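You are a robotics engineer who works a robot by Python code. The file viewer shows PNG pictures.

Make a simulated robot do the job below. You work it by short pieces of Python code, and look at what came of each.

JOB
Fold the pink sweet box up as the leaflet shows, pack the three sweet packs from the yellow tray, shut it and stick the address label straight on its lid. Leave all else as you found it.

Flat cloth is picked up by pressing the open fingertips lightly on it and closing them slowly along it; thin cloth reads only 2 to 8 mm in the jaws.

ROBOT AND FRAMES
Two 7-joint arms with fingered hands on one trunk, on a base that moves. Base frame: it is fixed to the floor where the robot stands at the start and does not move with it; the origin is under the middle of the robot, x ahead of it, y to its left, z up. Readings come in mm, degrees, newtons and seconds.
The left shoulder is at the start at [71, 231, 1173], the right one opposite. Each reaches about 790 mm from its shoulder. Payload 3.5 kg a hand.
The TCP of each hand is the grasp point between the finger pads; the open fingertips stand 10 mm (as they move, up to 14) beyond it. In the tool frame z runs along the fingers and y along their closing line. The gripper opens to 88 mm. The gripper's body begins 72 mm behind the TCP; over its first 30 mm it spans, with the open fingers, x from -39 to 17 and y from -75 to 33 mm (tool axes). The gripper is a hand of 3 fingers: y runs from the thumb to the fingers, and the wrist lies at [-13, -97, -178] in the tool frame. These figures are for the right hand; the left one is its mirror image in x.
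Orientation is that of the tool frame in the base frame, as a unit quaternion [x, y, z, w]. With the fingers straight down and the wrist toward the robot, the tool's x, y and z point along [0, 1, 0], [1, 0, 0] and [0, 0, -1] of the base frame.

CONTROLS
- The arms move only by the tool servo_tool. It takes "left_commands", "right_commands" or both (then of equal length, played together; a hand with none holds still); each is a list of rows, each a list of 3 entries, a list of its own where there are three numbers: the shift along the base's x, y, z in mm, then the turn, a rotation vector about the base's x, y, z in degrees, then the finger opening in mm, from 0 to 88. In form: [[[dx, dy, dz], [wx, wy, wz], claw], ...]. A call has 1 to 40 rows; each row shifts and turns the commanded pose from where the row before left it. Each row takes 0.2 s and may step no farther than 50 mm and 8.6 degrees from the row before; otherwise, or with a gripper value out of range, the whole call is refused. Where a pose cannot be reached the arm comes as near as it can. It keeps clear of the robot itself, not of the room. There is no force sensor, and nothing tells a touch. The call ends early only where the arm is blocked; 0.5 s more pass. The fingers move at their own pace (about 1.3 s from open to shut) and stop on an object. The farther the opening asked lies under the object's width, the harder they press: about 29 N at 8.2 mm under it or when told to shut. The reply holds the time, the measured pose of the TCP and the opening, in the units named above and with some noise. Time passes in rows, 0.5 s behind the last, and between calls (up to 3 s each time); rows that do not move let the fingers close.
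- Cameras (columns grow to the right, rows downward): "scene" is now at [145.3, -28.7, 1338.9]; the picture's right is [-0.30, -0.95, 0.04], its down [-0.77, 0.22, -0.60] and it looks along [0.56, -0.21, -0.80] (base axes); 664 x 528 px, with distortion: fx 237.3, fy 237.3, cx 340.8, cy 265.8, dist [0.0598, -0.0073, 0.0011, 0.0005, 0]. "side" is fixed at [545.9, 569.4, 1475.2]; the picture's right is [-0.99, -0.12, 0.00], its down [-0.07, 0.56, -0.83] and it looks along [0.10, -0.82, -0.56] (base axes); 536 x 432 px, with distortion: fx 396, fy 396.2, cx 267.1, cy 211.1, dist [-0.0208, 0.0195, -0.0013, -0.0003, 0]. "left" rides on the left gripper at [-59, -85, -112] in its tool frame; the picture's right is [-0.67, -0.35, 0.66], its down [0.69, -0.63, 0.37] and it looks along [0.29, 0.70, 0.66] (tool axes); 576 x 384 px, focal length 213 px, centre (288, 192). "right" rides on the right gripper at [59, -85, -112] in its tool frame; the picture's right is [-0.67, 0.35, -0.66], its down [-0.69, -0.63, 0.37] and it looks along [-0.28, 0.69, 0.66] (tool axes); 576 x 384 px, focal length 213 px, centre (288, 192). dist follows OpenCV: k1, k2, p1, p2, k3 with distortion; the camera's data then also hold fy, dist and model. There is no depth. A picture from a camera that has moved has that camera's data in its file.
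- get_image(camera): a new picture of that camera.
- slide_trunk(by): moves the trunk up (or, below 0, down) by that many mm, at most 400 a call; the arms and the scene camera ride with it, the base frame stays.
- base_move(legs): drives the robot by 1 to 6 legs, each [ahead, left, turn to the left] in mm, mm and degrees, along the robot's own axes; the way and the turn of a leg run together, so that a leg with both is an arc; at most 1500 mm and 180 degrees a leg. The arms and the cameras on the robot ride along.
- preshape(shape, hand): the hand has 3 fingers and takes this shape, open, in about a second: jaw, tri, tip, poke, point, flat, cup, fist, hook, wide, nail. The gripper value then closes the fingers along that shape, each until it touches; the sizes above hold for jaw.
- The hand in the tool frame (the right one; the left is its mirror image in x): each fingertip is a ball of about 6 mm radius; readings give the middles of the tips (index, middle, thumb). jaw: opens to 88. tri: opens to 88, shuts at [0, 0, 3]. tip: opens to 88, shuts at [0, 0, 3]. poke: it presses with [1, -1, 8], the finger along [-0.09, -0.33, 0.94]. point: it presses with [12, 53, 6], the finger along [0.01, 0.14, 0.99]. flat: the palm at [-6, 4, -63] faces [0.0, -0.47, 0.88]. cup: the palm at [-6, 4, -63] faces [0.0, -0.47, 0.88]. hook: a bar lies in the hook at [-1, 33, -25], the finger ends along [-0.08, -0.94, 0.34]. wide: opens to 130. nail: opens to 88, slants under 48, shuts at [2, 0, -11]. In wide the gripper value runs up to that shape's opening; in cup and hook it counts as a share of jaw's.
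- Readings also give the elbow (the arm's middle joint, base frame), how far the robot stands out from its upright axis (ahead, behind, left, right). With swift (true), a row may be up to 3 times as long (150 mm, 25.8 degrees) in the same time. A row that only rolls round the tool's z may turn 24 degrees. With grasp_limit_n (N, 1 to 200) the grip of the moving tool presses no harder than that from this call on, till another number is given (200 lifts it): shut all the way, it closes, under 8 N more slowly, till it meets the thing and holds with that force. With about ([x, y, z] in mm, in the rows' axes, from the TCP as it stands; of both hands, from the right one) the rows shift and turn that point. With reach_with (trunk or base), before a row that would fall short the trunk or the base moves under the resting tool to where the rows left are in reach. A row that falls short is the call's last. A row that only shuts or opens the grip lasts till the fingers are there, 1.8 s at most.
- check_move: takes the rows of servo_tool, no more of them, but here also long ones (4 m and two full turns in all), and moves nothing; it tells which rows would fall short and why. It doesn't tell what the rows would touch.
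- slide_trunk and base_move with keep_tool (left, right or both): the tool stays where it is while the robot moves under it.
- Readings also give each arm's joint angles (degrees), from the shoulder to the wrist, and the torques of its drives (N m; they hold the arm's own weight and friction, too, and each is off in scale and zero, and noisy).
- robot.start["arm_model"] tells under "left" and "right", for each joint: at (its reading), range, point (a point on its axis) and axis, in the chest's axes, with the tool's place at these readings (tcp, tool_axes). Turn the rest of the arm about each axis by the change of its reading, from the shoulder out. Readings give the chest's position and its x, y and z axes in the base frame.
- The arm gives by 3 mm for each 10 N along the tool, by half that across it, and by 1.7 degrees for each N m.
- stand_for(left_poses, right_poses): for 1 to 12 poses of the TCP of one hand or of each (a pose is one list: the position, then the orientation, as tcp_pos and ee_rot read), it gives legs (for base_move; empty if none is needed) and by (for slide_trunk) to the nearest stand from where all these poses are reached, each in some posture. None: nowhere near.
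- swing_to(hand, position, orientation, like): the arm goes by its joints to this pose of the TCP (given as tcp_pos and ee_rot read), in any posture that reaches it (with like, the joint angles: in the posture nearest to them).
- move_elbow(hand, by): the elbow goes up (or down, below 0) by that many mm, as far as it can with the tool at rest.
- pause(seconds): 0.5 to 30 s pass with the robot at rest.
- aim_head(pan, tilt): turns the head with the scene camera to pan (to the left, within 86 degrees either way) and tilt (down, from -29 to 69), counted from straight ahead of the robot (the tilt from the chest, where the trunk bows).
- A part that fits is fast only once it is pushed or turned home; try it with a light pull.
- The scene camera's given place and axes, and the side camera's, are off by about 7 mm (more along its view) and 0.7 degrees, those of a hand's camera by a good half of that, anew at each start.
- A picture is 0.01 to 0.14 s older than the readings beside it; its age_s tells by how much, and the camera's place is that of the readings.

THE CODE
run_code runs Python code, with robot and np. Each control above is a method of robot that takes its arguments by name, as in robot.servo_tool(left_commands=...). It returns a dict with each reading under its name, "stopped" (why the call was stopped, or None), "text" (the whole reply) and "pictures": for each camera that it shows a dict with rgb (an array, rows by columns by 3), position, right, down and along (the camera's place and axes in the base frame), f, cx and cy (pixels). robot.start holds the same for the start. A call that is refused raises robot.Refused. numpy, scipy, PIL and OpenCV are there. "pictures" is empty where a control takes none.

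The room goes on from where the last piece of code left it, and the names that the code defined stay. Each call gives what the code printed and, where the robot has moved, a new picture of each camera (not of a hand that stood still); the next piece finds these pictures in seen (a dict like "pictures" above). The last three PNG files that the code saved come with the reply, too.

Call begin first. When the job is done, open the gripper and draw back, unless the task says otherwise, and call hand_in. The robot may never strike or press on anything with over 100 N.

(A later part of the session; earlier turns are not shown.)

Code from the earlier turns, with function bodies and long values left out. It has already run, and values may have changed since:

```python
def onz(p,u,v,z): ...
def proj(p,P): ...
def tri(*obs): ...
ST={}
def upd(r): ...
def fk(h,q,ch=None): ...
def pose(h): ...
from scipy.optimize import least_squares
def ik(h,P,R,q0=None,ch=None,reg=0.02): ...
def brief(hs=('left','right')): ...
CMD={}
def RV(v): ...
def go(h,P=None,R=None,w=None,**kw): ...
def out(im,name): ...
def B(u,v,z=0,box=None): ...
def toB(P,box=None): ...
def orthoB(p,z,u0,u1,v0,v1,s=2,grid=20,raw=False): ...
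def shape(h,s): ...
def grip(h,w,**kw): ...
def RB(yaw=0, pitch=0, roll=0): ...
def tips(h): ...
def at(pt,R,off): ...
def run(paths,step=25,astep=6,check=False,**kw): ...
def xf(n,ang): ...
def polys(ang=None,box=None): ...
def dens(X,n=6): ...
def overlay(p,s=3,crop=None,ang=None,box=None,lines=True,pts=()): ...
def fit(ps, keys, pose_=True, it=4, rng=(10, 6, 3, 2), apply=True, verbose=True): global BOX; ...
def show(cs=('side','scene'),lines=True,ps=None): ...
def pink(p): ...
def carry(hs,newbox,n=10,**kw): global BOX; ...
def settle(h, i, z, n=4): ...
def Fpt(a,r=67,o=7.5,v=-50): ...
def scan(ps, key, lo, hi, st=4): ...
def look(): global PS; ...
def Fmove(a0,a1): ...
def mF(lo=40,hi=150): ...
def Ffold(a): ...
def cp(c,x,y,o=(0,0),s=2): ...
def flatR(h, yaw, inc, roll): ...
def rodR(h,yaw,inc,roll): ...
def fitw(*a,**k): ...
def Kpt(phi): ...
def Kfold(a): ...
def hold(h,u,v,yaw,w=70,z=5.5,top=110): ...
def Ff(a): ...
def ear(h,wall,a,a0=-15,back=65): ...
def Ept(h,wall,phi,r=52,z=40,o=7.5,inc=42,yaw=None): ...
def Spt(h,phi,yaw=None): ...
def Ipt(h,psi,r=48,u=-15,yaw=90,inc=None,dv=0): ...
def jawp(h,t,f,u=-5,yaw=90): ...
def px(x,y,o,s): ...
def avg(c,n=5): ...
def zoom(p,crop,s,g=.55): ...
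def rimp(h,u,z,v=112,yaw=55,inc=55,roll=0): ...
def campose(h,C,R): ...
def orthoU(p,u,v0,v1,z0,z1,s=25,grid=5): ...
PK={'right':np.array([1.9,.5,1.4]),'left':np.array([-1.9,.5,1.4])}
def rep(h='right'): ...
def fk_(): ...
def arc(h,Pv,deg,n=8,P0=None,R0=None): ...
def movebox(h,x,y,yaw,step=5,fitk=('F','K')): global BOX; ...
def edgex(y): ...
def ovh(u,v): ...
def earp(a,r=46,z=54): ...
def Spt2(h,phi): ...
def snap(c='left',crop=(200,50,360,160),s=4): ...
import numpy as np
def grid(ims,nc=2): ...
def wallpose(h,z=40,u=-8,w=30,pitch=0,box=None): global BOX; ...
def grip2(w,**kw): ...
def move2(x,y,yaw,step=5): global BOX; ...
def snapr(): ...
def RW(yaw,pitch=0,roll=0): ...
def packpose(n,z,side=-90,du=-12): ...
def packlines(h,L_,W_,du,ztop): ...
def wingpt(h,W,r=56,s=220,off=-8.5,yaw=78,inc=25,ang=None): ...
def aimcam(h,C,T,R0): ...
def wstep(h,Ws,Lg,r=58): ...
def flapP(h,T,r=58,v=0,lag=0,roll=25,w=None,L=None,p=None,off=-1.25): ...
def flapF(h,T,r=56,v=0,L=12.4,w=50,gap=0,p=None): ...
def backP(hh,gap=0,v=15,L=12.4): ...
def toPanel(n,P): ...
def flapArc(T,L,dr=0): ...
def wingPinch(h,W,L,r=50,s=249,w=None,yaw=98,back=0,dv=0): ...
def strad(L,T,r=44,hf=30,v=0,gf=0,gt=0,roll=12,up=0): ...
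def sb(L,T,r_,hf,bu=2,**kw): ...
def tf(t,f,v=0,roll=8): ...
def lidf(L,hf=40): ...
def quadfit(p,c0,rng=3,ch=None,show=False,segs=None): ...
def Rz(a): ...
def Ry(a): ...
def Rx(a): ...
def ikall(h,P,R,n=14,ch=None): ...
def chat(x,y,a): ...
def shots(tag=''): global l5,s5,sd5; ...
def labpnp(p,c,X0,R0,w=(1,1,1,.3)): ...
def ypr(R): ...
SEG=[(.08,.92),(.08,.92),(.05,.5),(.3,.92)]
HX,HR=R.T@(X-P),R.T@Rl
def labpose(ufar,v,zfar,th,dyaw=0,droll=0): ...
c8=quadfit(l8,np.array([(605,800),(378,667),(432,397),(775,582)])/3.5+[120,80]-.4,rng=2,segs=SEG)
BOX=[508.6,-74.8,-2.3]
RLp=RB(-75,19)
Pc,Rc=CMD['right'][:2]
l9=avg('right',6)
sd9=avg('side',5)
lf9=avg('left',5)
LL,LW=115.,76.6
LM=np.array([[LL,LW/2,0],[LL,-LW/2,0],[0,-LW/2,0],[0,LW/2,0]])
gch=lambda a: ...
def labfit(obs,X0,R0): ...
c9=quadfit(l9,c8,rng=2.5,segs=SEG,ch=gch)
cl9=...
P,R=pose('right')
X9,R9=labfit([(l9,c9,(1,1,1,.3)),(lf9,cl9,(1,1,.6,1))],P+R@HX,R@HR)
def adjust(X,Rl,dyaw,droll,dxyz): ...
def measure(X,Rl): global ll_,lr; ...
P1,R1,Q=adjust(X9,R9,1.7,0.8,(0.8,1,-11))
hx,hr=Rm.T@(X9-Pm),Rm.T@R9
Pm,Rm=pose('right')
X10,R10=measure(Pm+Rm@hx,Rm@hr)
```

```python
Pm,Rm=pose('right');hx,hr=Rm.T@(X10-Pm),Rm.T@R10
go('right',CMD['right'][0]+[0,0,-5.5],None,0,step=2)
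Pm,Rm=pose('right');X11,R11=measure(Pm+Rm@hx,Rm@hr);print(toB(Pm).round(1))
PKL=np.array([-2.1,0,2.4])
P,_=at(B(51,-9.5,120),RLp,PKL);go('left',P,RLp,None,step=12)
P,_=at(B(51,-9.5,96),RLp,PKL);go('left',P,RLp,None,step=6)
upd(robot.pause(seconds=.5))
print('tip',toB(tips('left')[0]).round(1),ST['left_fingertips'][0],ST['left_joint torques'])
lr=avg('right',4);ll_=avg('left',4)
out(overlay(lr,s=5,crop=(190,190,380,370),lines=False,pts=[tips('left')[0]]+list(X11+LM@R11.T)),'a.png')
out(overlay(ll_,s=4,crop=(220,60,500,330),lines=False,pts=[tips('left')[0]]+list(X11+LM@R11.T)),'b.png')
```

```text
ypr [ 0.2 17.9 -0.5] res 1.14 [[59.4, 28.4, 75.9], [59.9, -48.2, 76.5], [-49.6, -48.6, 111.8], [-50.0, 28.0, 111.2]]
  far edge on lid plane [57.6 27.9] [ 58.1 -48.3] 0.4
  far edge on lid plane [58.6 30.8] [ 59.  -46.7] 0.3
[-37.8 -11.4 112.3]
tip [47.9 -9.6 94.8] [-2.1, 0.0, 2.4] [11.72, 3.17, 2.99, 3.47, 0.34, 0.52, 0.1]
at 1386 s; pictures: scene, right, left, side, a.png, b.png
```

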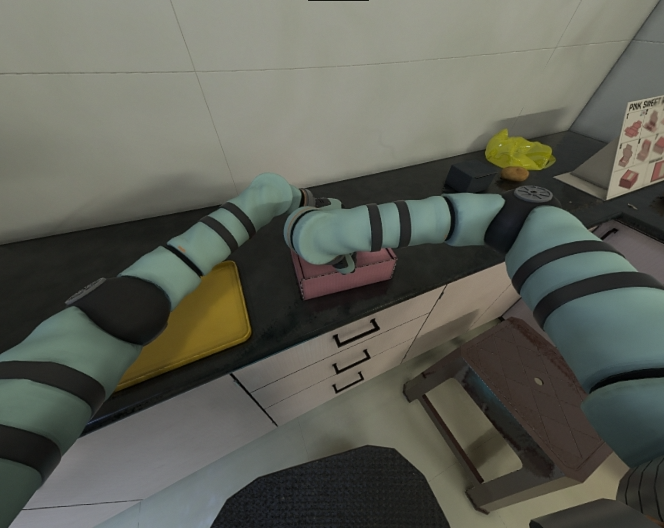

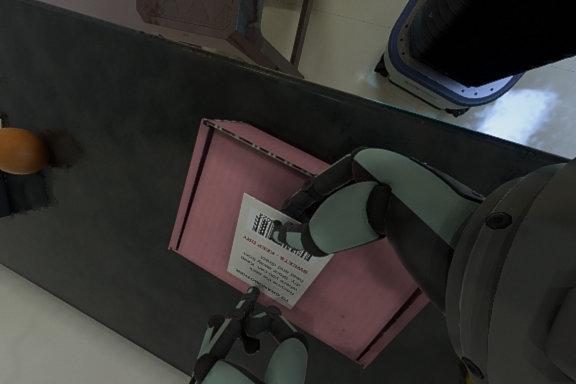

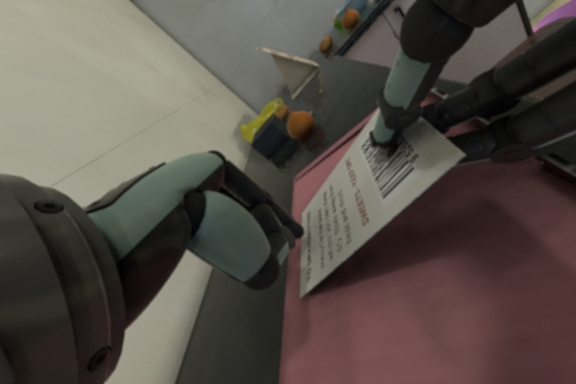

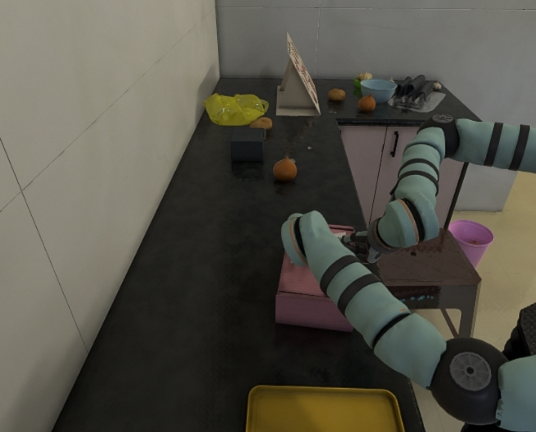

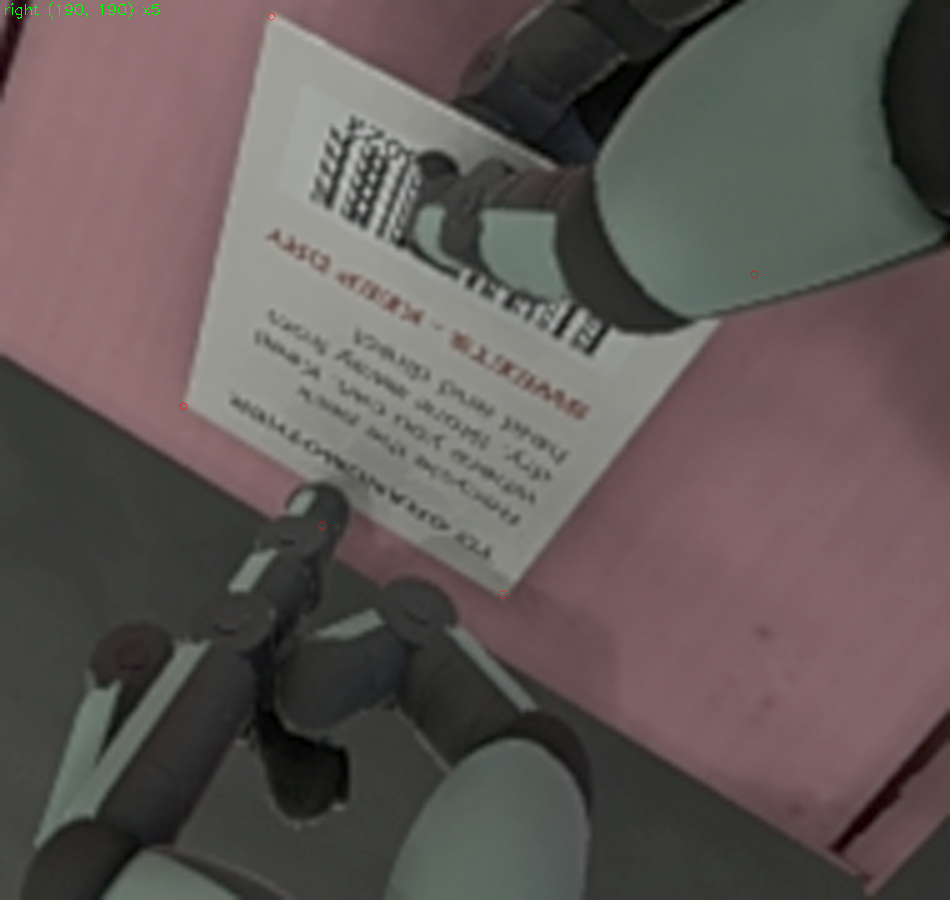

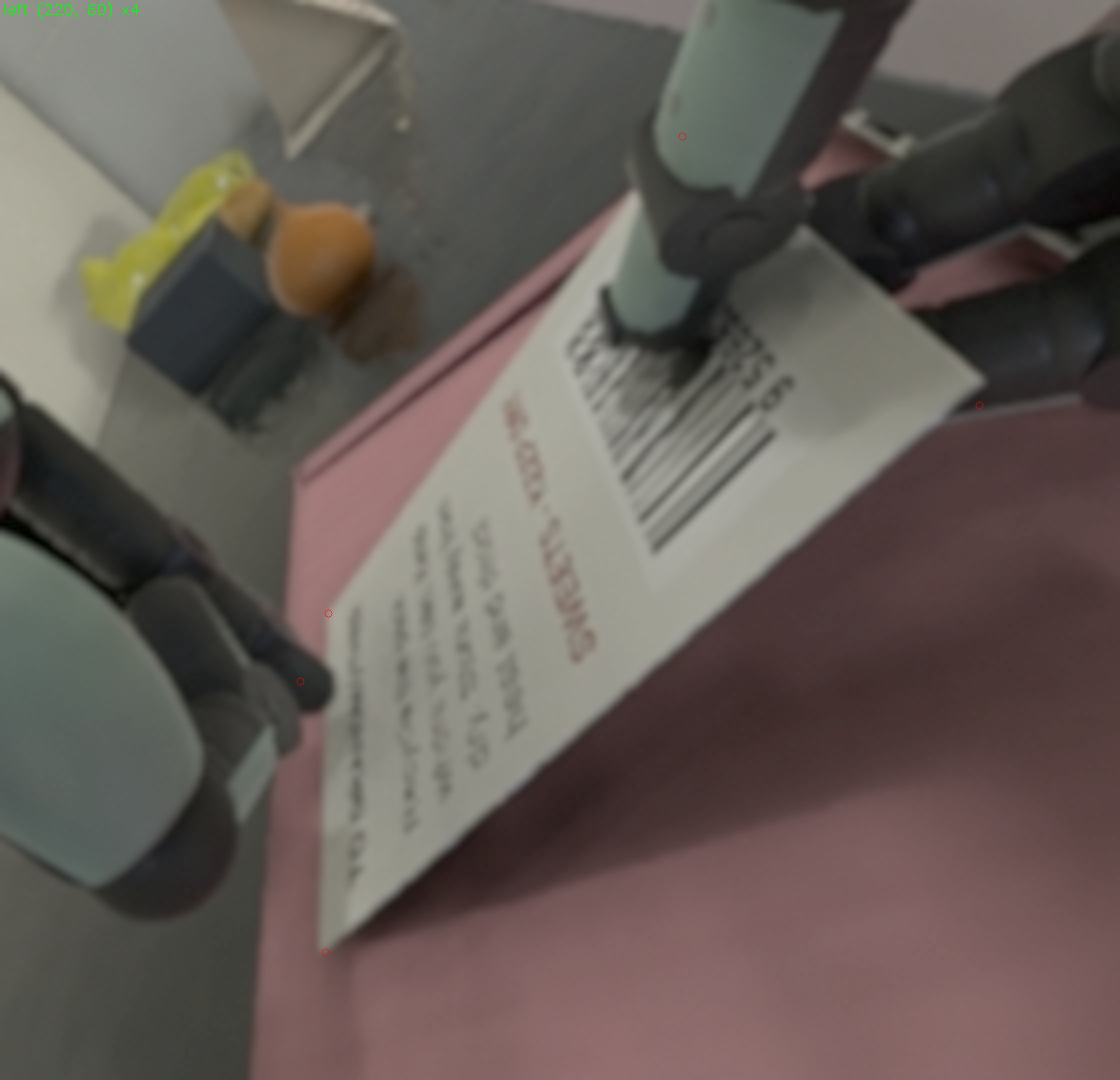

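```python
PL0=CMD['left'][0].copy()
def lstate():
    P,R=pose('left');print('cmd z',round(CMD['left'][0][2]-PL0[2],1),'tip',toB(tips('left')[0]).round(1),ST['left_fingertips'][0],ST['left_joint torques'])
for dz in (-4,-6,-8,-10):
    go('left',PL0+[1,0,dz],None,None,step=2);lstate()
lr=avg('right',4);ll_=avg('left',4)
out(overlay(lr,s=5,crop=(190,190,380,370),lines=False,pts=[tips('left')[0]]+list(X11+LM@R11.T)),'a.png')
out(overlay(ll_,s=4,crop=(220,60,500,330),lines=False,pts=[tips('left')[0]]+list(X11+LM@R11.T)),'b.png')
```

```text
cmd z -4.0 tip [52.  -9.5 91.2] [-2.1, 0.0, 2.4] [11.93, 2.73, 2.93, 3.56, 0.31, 0.59, 0.05]
cmd z -6.0 tip [52.9 -8.6 90.5] [-2.1, 0.0, 2.4] [11.34, 3.24, 2.79, 3.61, 0.35, 0.52, 0.06]
cmd z -8.0 tip [52.1 -6.6 87.5] [-2.1, 0.0, 2.4] [11.36, 2.58, 2.82, 3.41, 0.35, 0.51, 0.1]
cmd z -10.0 tip [50.2 -7.6 86.8] [-2.1, 0.0, 2.4] [10.58, 2.26, 2.55, 3.31, 0.32, 0.18, 0.07]
at 1389 s; pictures: scene, left, side, a.png, b.png
```

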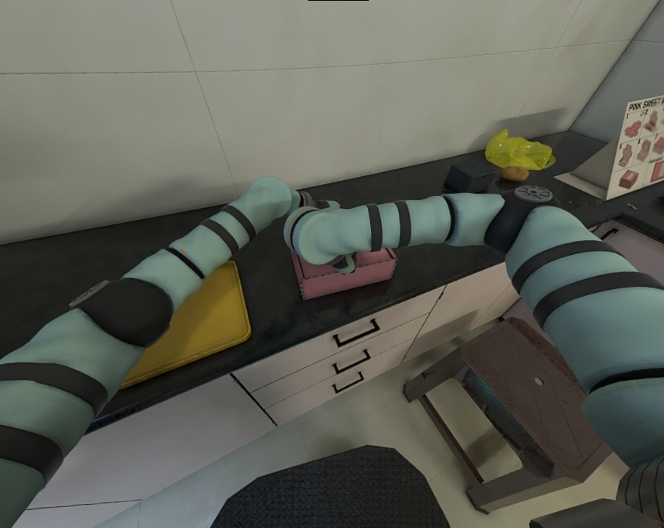

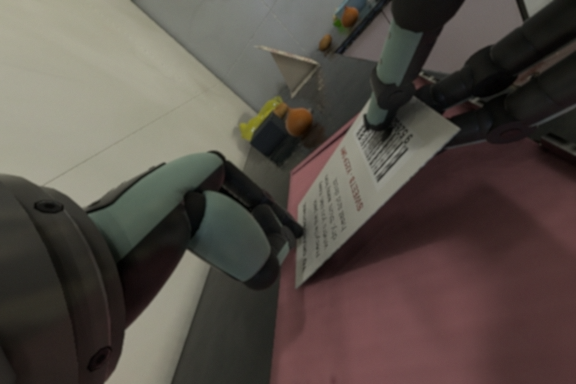

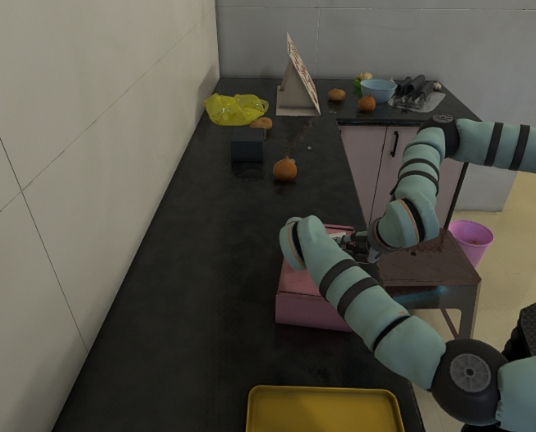

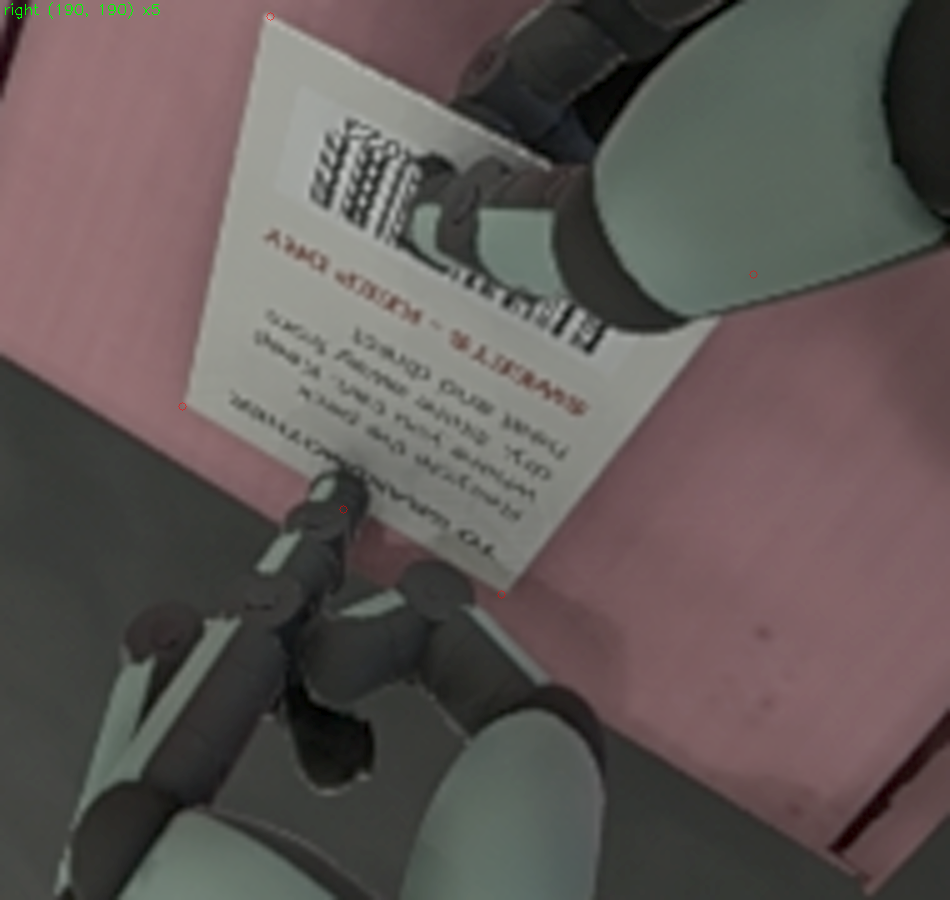

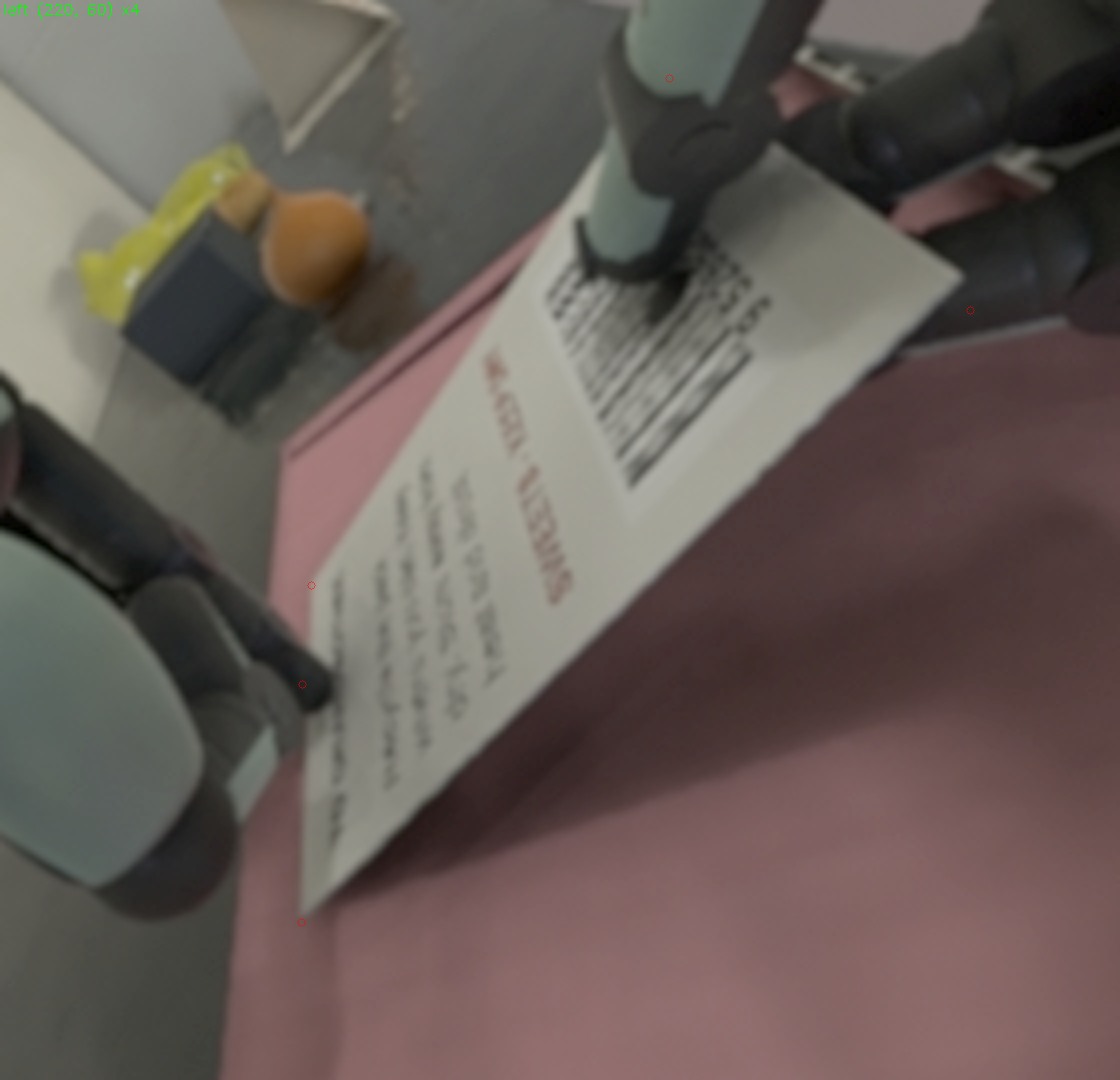

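```python
go('left',PL0+[1,0,-12],None,None,step=2);lstate()
PR0=CMD['right'][0].copy()
go('right',PR0+[0,0,1],None,6);grip('right',9);print(ST['right_width'],ST['right_fingertips'],toB(tips('right')).round(1));lstate()
go('left',PL0+[1,0,-13],None,None,step=2);lstate()
lr=avg('right',4);ll_=avg('left',4)
out(overlay(lr,s=5,crop=(190,170,380,350),lines=False,pts=[tips('left')[0]]+list(X11+LM@R11.T)),'a.png')
out(overlay(ll_,s=4,crop=(260,60,576,330),lines=False,pts=[tips('left')[0]]+list(X11+LM@R11.T)),'b.png')
```

```text
cmd z -12.0 tip [49.9 -8.  87.4] [-2.3, 0.2, 1.7] [9.1, 2.11, 1.6, 3.06, 0.06, -0.29, 0.03]
6.0 [[4.8, 10.2, 2.6], [-9.5, 8.2, 3.0], [-0.1, -9.8, 3.0]] [[-42.9 -16.2 103. ]
 [-35.9  -3.8 101. ]
 [-32.3 -10.7 119.8]]
cmd z -12.0 tip [51.  -9.  85.6] [-2.0, 1.2, 3.1] [10.29, 2.45, 2.03, 3.08, 0.2, -0.09, 0.03]
cmd z -13.0 tip [50.9 -9.2 85.6] [-2.0, 1.2, 3.1] [8.66, 1.51, 1.28, 2.42, 0.05, -0.59, 0.0]
at 1391 s; pictures: scene, right, side, a.png, b.png
```

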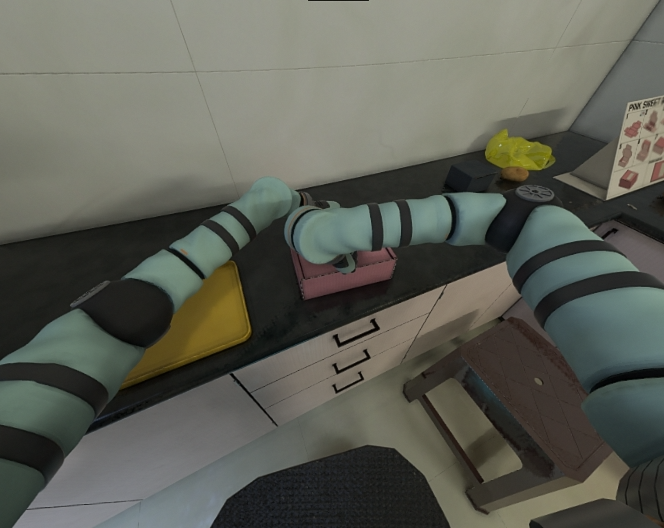

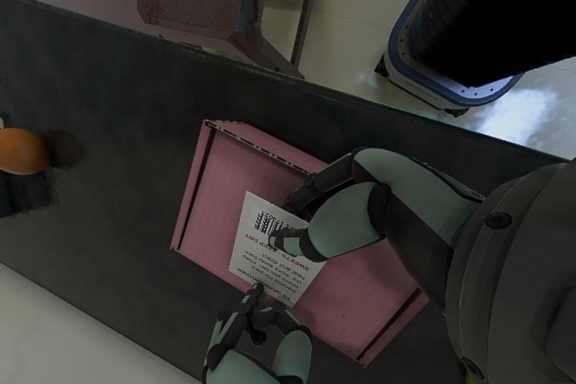

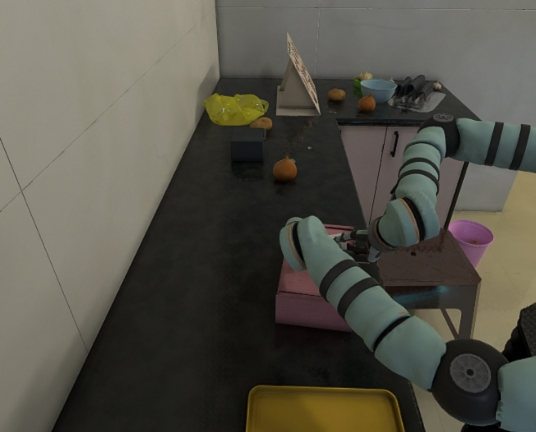

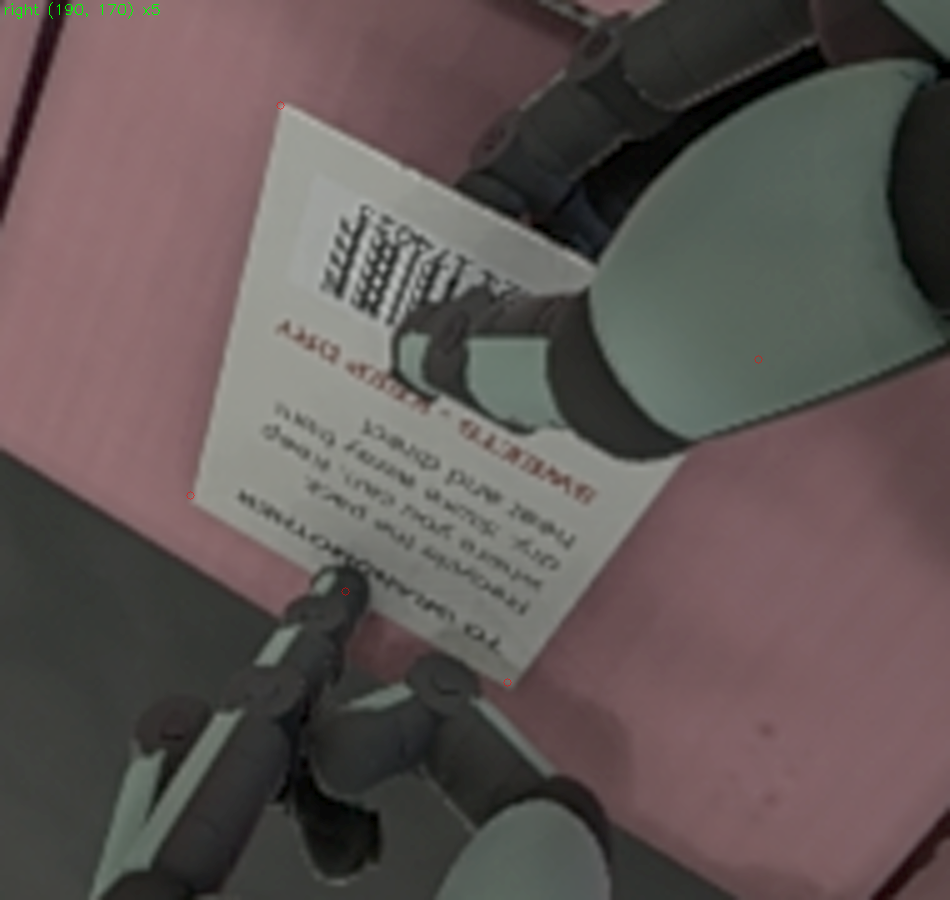

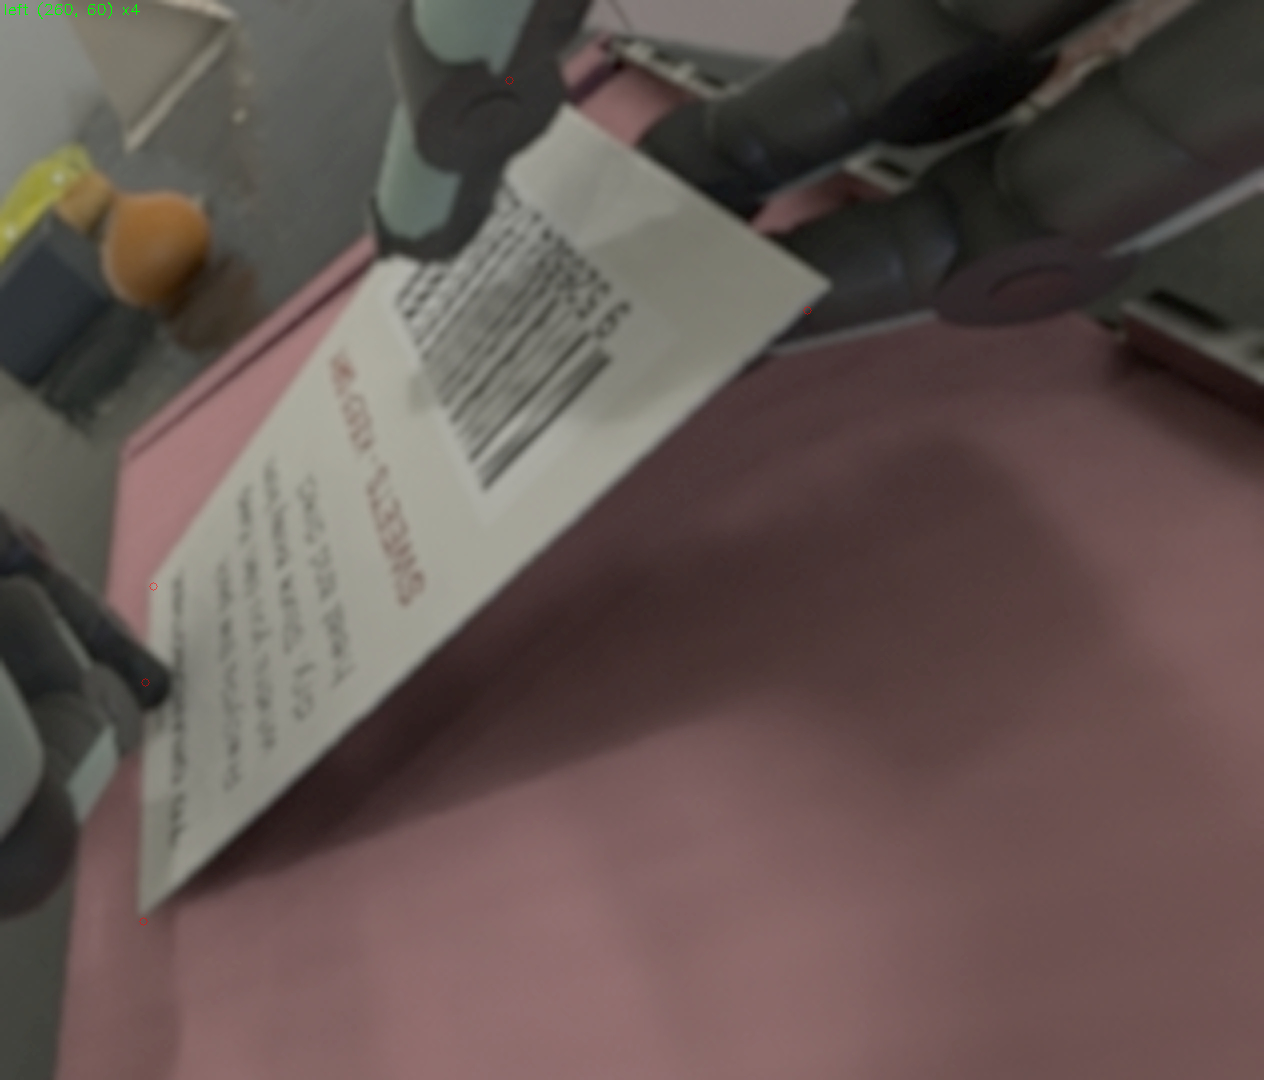

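```python
U=Rz(BOX[2])[:,0]
run({'right':[(PR0+[0,0,0]-U*12,None,9)],'left':[(PL0+[1,0,-13.3],None,None)]},step=1.5)
lstate();print(toB(tips('right')).round(1))
lr=avg('right',4);ll_=avg('left',4)
out(grid([orthoB(lr,78,-100,100,-140,140,s=3),orthoB(ll_,78,-100,100,-140,140,s=3)],2),'a.png')
out(overlay(ll_,s=3,crop=(260,30,576,330),lines=False,pts=[tips('left')[0]]+list(X11+LM@R11.T)),'b.png')
```

```text
cmd z -13.3 tip [51.3 -8.1 85.1] [-2.1, -0.9, 3.4] [9.36, 2.13, 1.43, 2.52, 0.03, -0.61, 0.03]
[[-54.8 -16.5 102. ]
 [-47.8  -4.1 100. ]
 [-44.2 -11.  118.8]]
at 1393 s; pictures: scene, right, side, a.png, b.png
```

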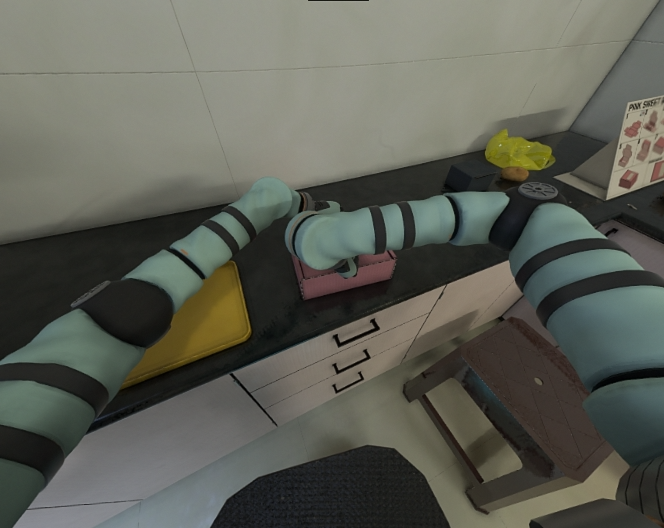

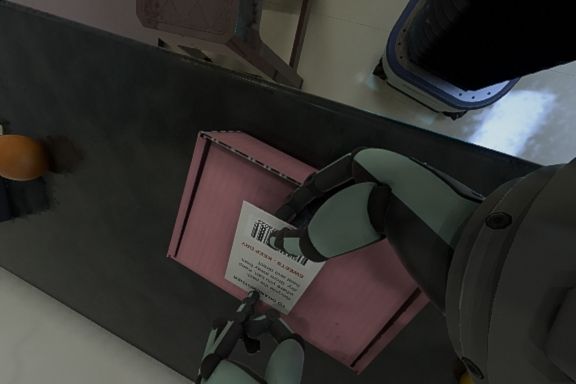

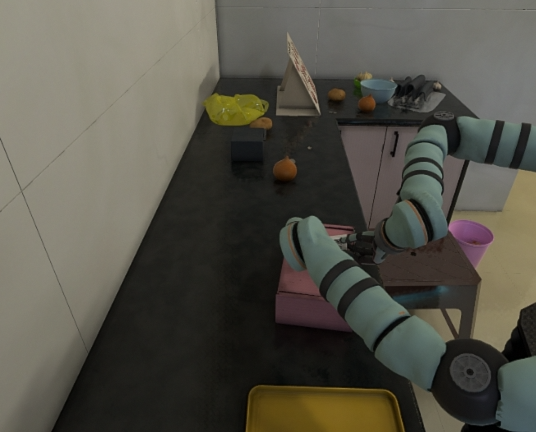

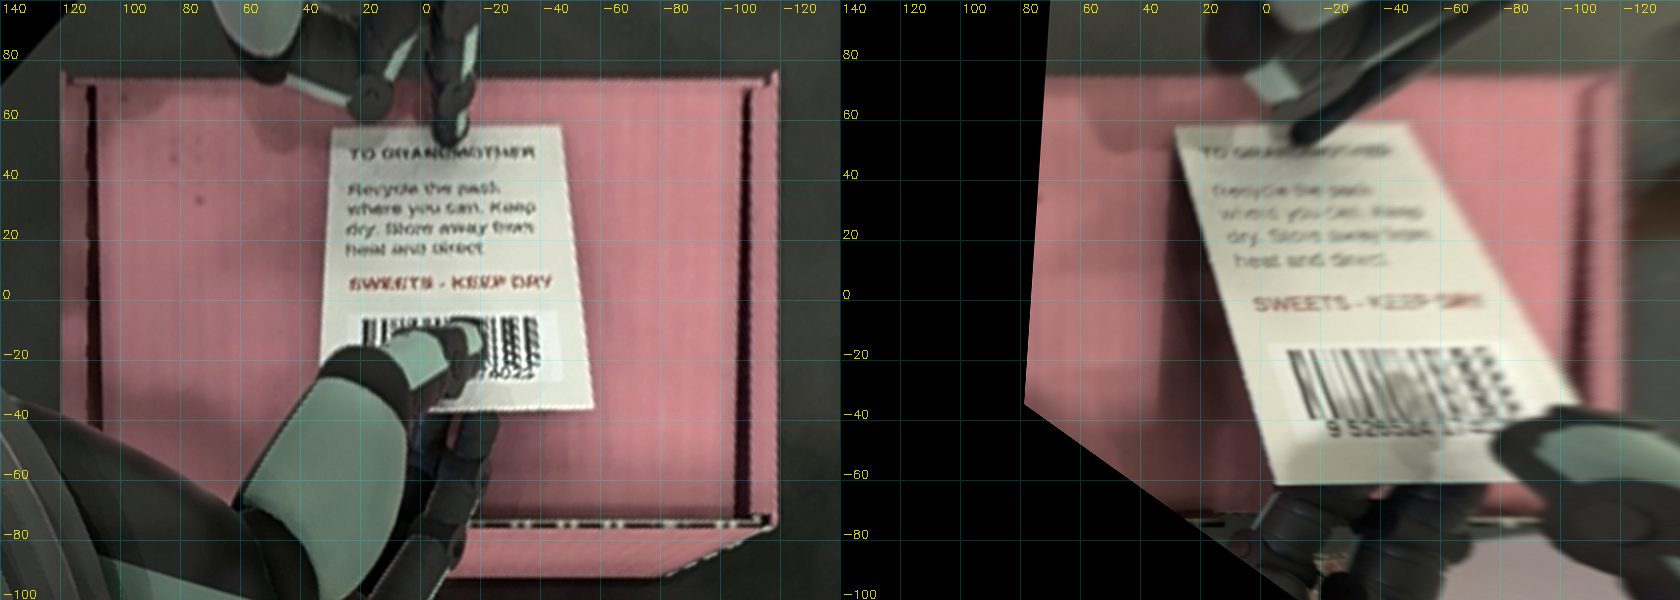

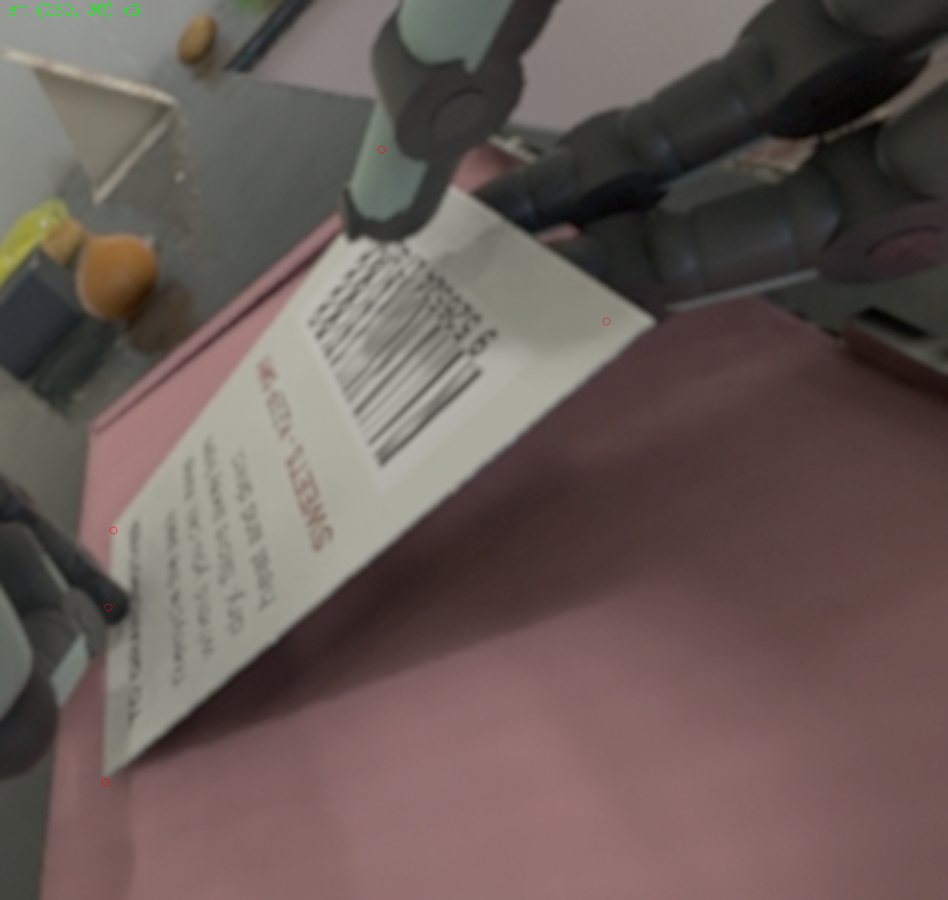

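```python
run({'right':[(PR0+[0,0,-1.5]-U*20,None,9),(PR0+[0,0,-2]-U*32,None,9)],'left':[(PL0+[1,0,-13.6],None,None),(PL0+[1,0,-14.6],None,None)]},step=1.5)
lstate();print(toB(tips('right')).round(1))
lr=avg('right',4);ll_=avg('left',4)
out(grid([orthoB(lr,78,-100,100,-140,140,s=3),orthoB(ll_,78,-100,100,-140,140,s=3)],2),'a.png')
out(zoom(ll_,(260,30,576,330),3),'b.png')
```

```text
cmd z -14.6 tip [50.6 -6.  84. ] [-2.2, -0.8, 2.2] [10.16, 2.87, 2.24, 2.1, -0.08, 0.04, -0.05]
[[-76.8 -15.7 101.4]
 [-71.7  -4.1  97.7]
 [-65.5 -10.  119.7]]
at 1397 s; pictures: scene, right, side, a.png, b.png
```

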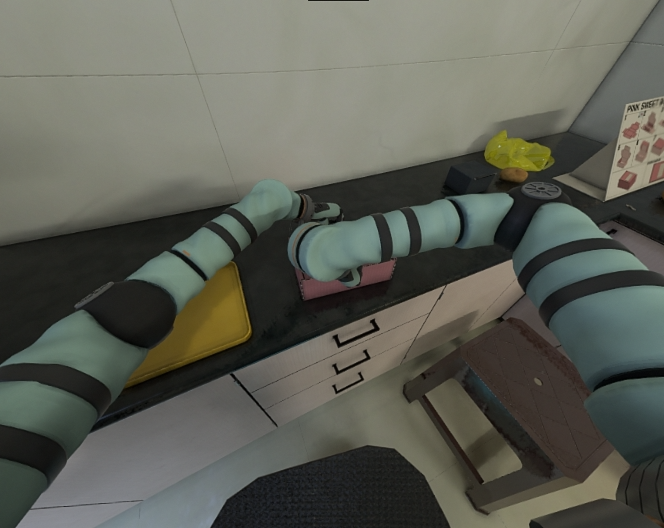

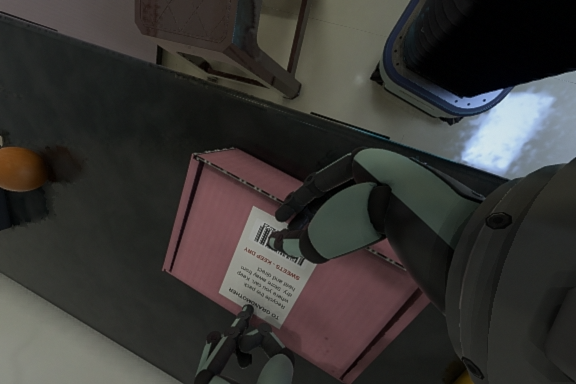

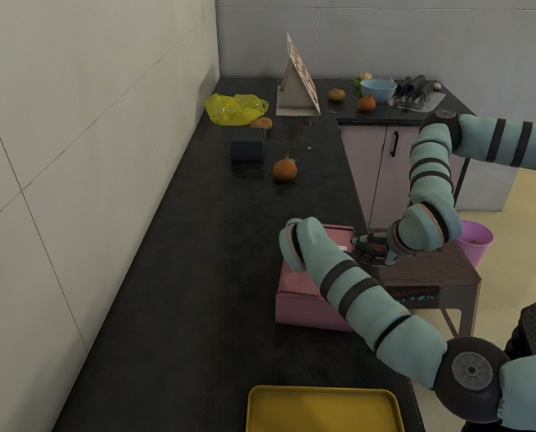

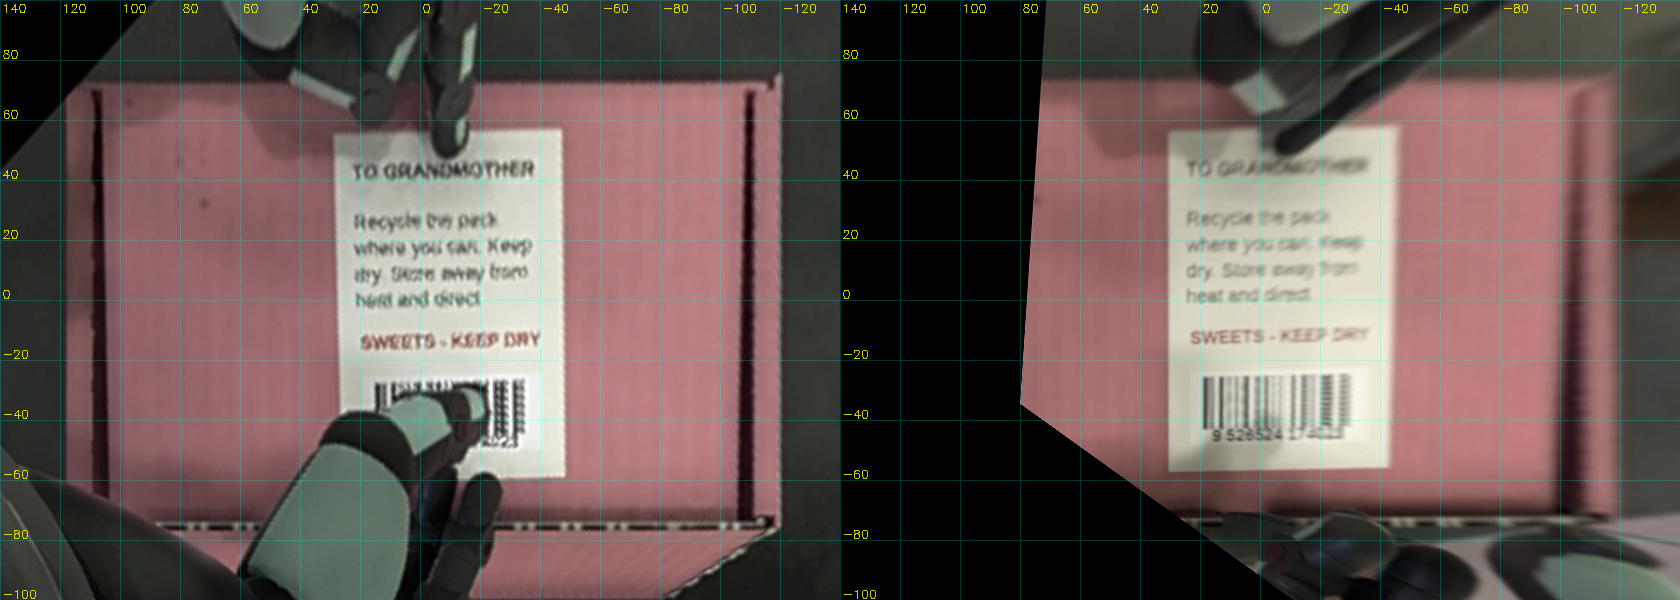

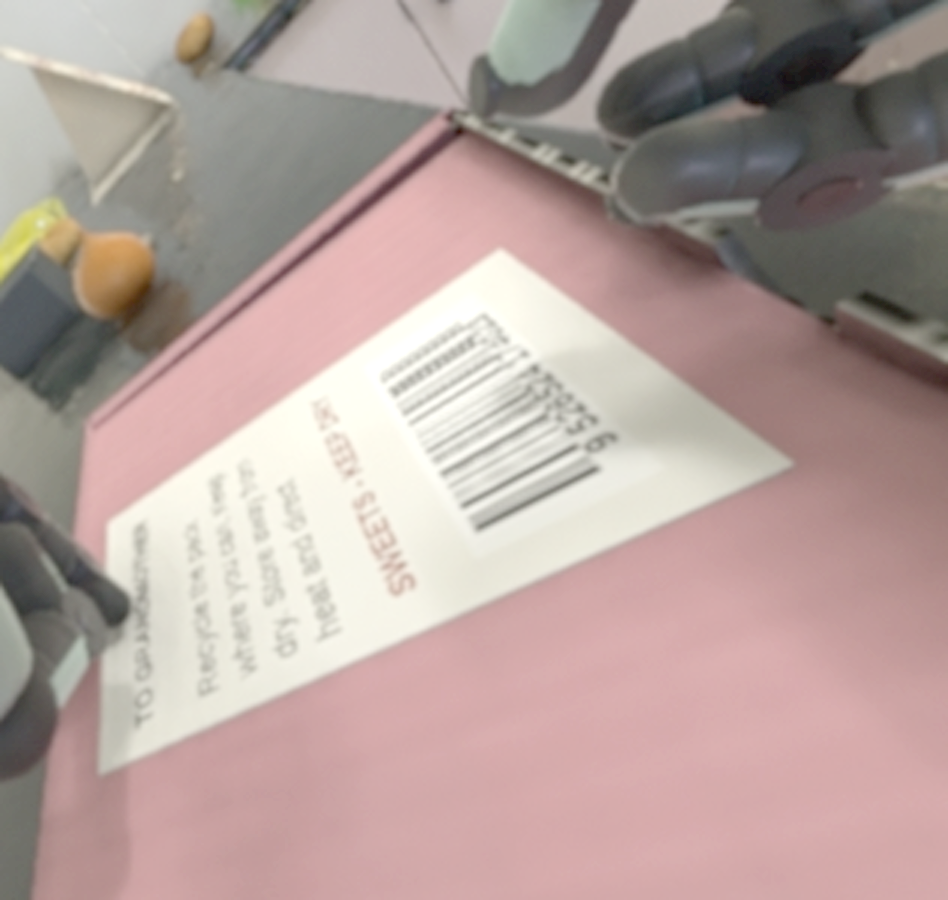

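```python
go('right',B(-85,-30,160),None,20,step=12)
go('right',B(-60,-210,190),None,20,step=20)
# firm press where the finger stands
go('left',PL0+[1,0,-16.5],None,None,step=1);upd(robot.pause(seconds=.8));lstate()
def lpress(u,v,z,hold=.6):
    P,_=at(B(u,v,96),RLp,PKL);go('left',P,RLp,None,step=14)
    t0=np.array(ST['left_joint torques'])
    P2,_=at(B(u,v,z),RLp,PKL);run({'left':[(P2+[0,0,5],RLp,None)]},step=6);go('left',P2,RLp,None,step=2)
    upd(robot.pause(seconds=hold));t1=np.array(ST['left_joint torques'])
    print((u,v),'tip',toB(tips('left')[0]).round(1),ST['left_fingertips'][0],(t1-t0).round(1))
    go('left',P,RLp,None,step=5)
print(toB(CMD['left'][0]+RLp@PKL))
go('left',CMD['left'][0]+[0,0,16],None,None,step=4)
lpress(25,-9,79.5)
lpress(0,-9,79.5)
lr=avg('right',4);ll_=avg('left',4)
out(grid([orthoB(lr,77,-100,100,-140,140,s=3),orthoB(ll_,77,-100,100,-140,140,s=3)],2),'a.png');brief()
```

```text
cmd z -16.5 tip [52.  -9.9 84.5] [-0.9, 3.1, 3.0] [9.41, 2.09, 1.35, 2.66, 0.02, -0.46, 0.04]
[52.  -9.5 79.5]
(25, -9) tip [23.3 -7.5 83.3] [-2.5, 0.7, 2.5] [-2.8 -0.4 -2.9 -1.8 -0.6 -1.6 -0. ]
(0, -9) tip [-1.1 -5.7 81.5] [-1.3, -1.7, 2.3] [-2.3 -0.  -1.7 -1.5 -0.4 -0.7 -0.1]
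left [509.6 -81.  951. ] [0.98, 0.109, 0.018, 0.165] w 0.1 q [77.3, 20.5, -54.2, 70.5, 92.6, -50.4, -2.7] elb [343.1, 319.5, 1059.3]
right [ 443.  -279.6 1042.9] [-0.485, 0.658, -0.539, 0.204] w 19.2 q [76.5, 75.2, -57.5, 117.7, 102.3, -122.6, -66.0] elb [147.2, -379.1, 1170.6]
t 1413.1 stopped None chest [-28.7, 122.6, 1145.1] [0.98, -0.1346, -0.1466] base [-42.5, 127.8, -7.9]
at 1413 s; pictures: scene, right, left, side, a.png
```

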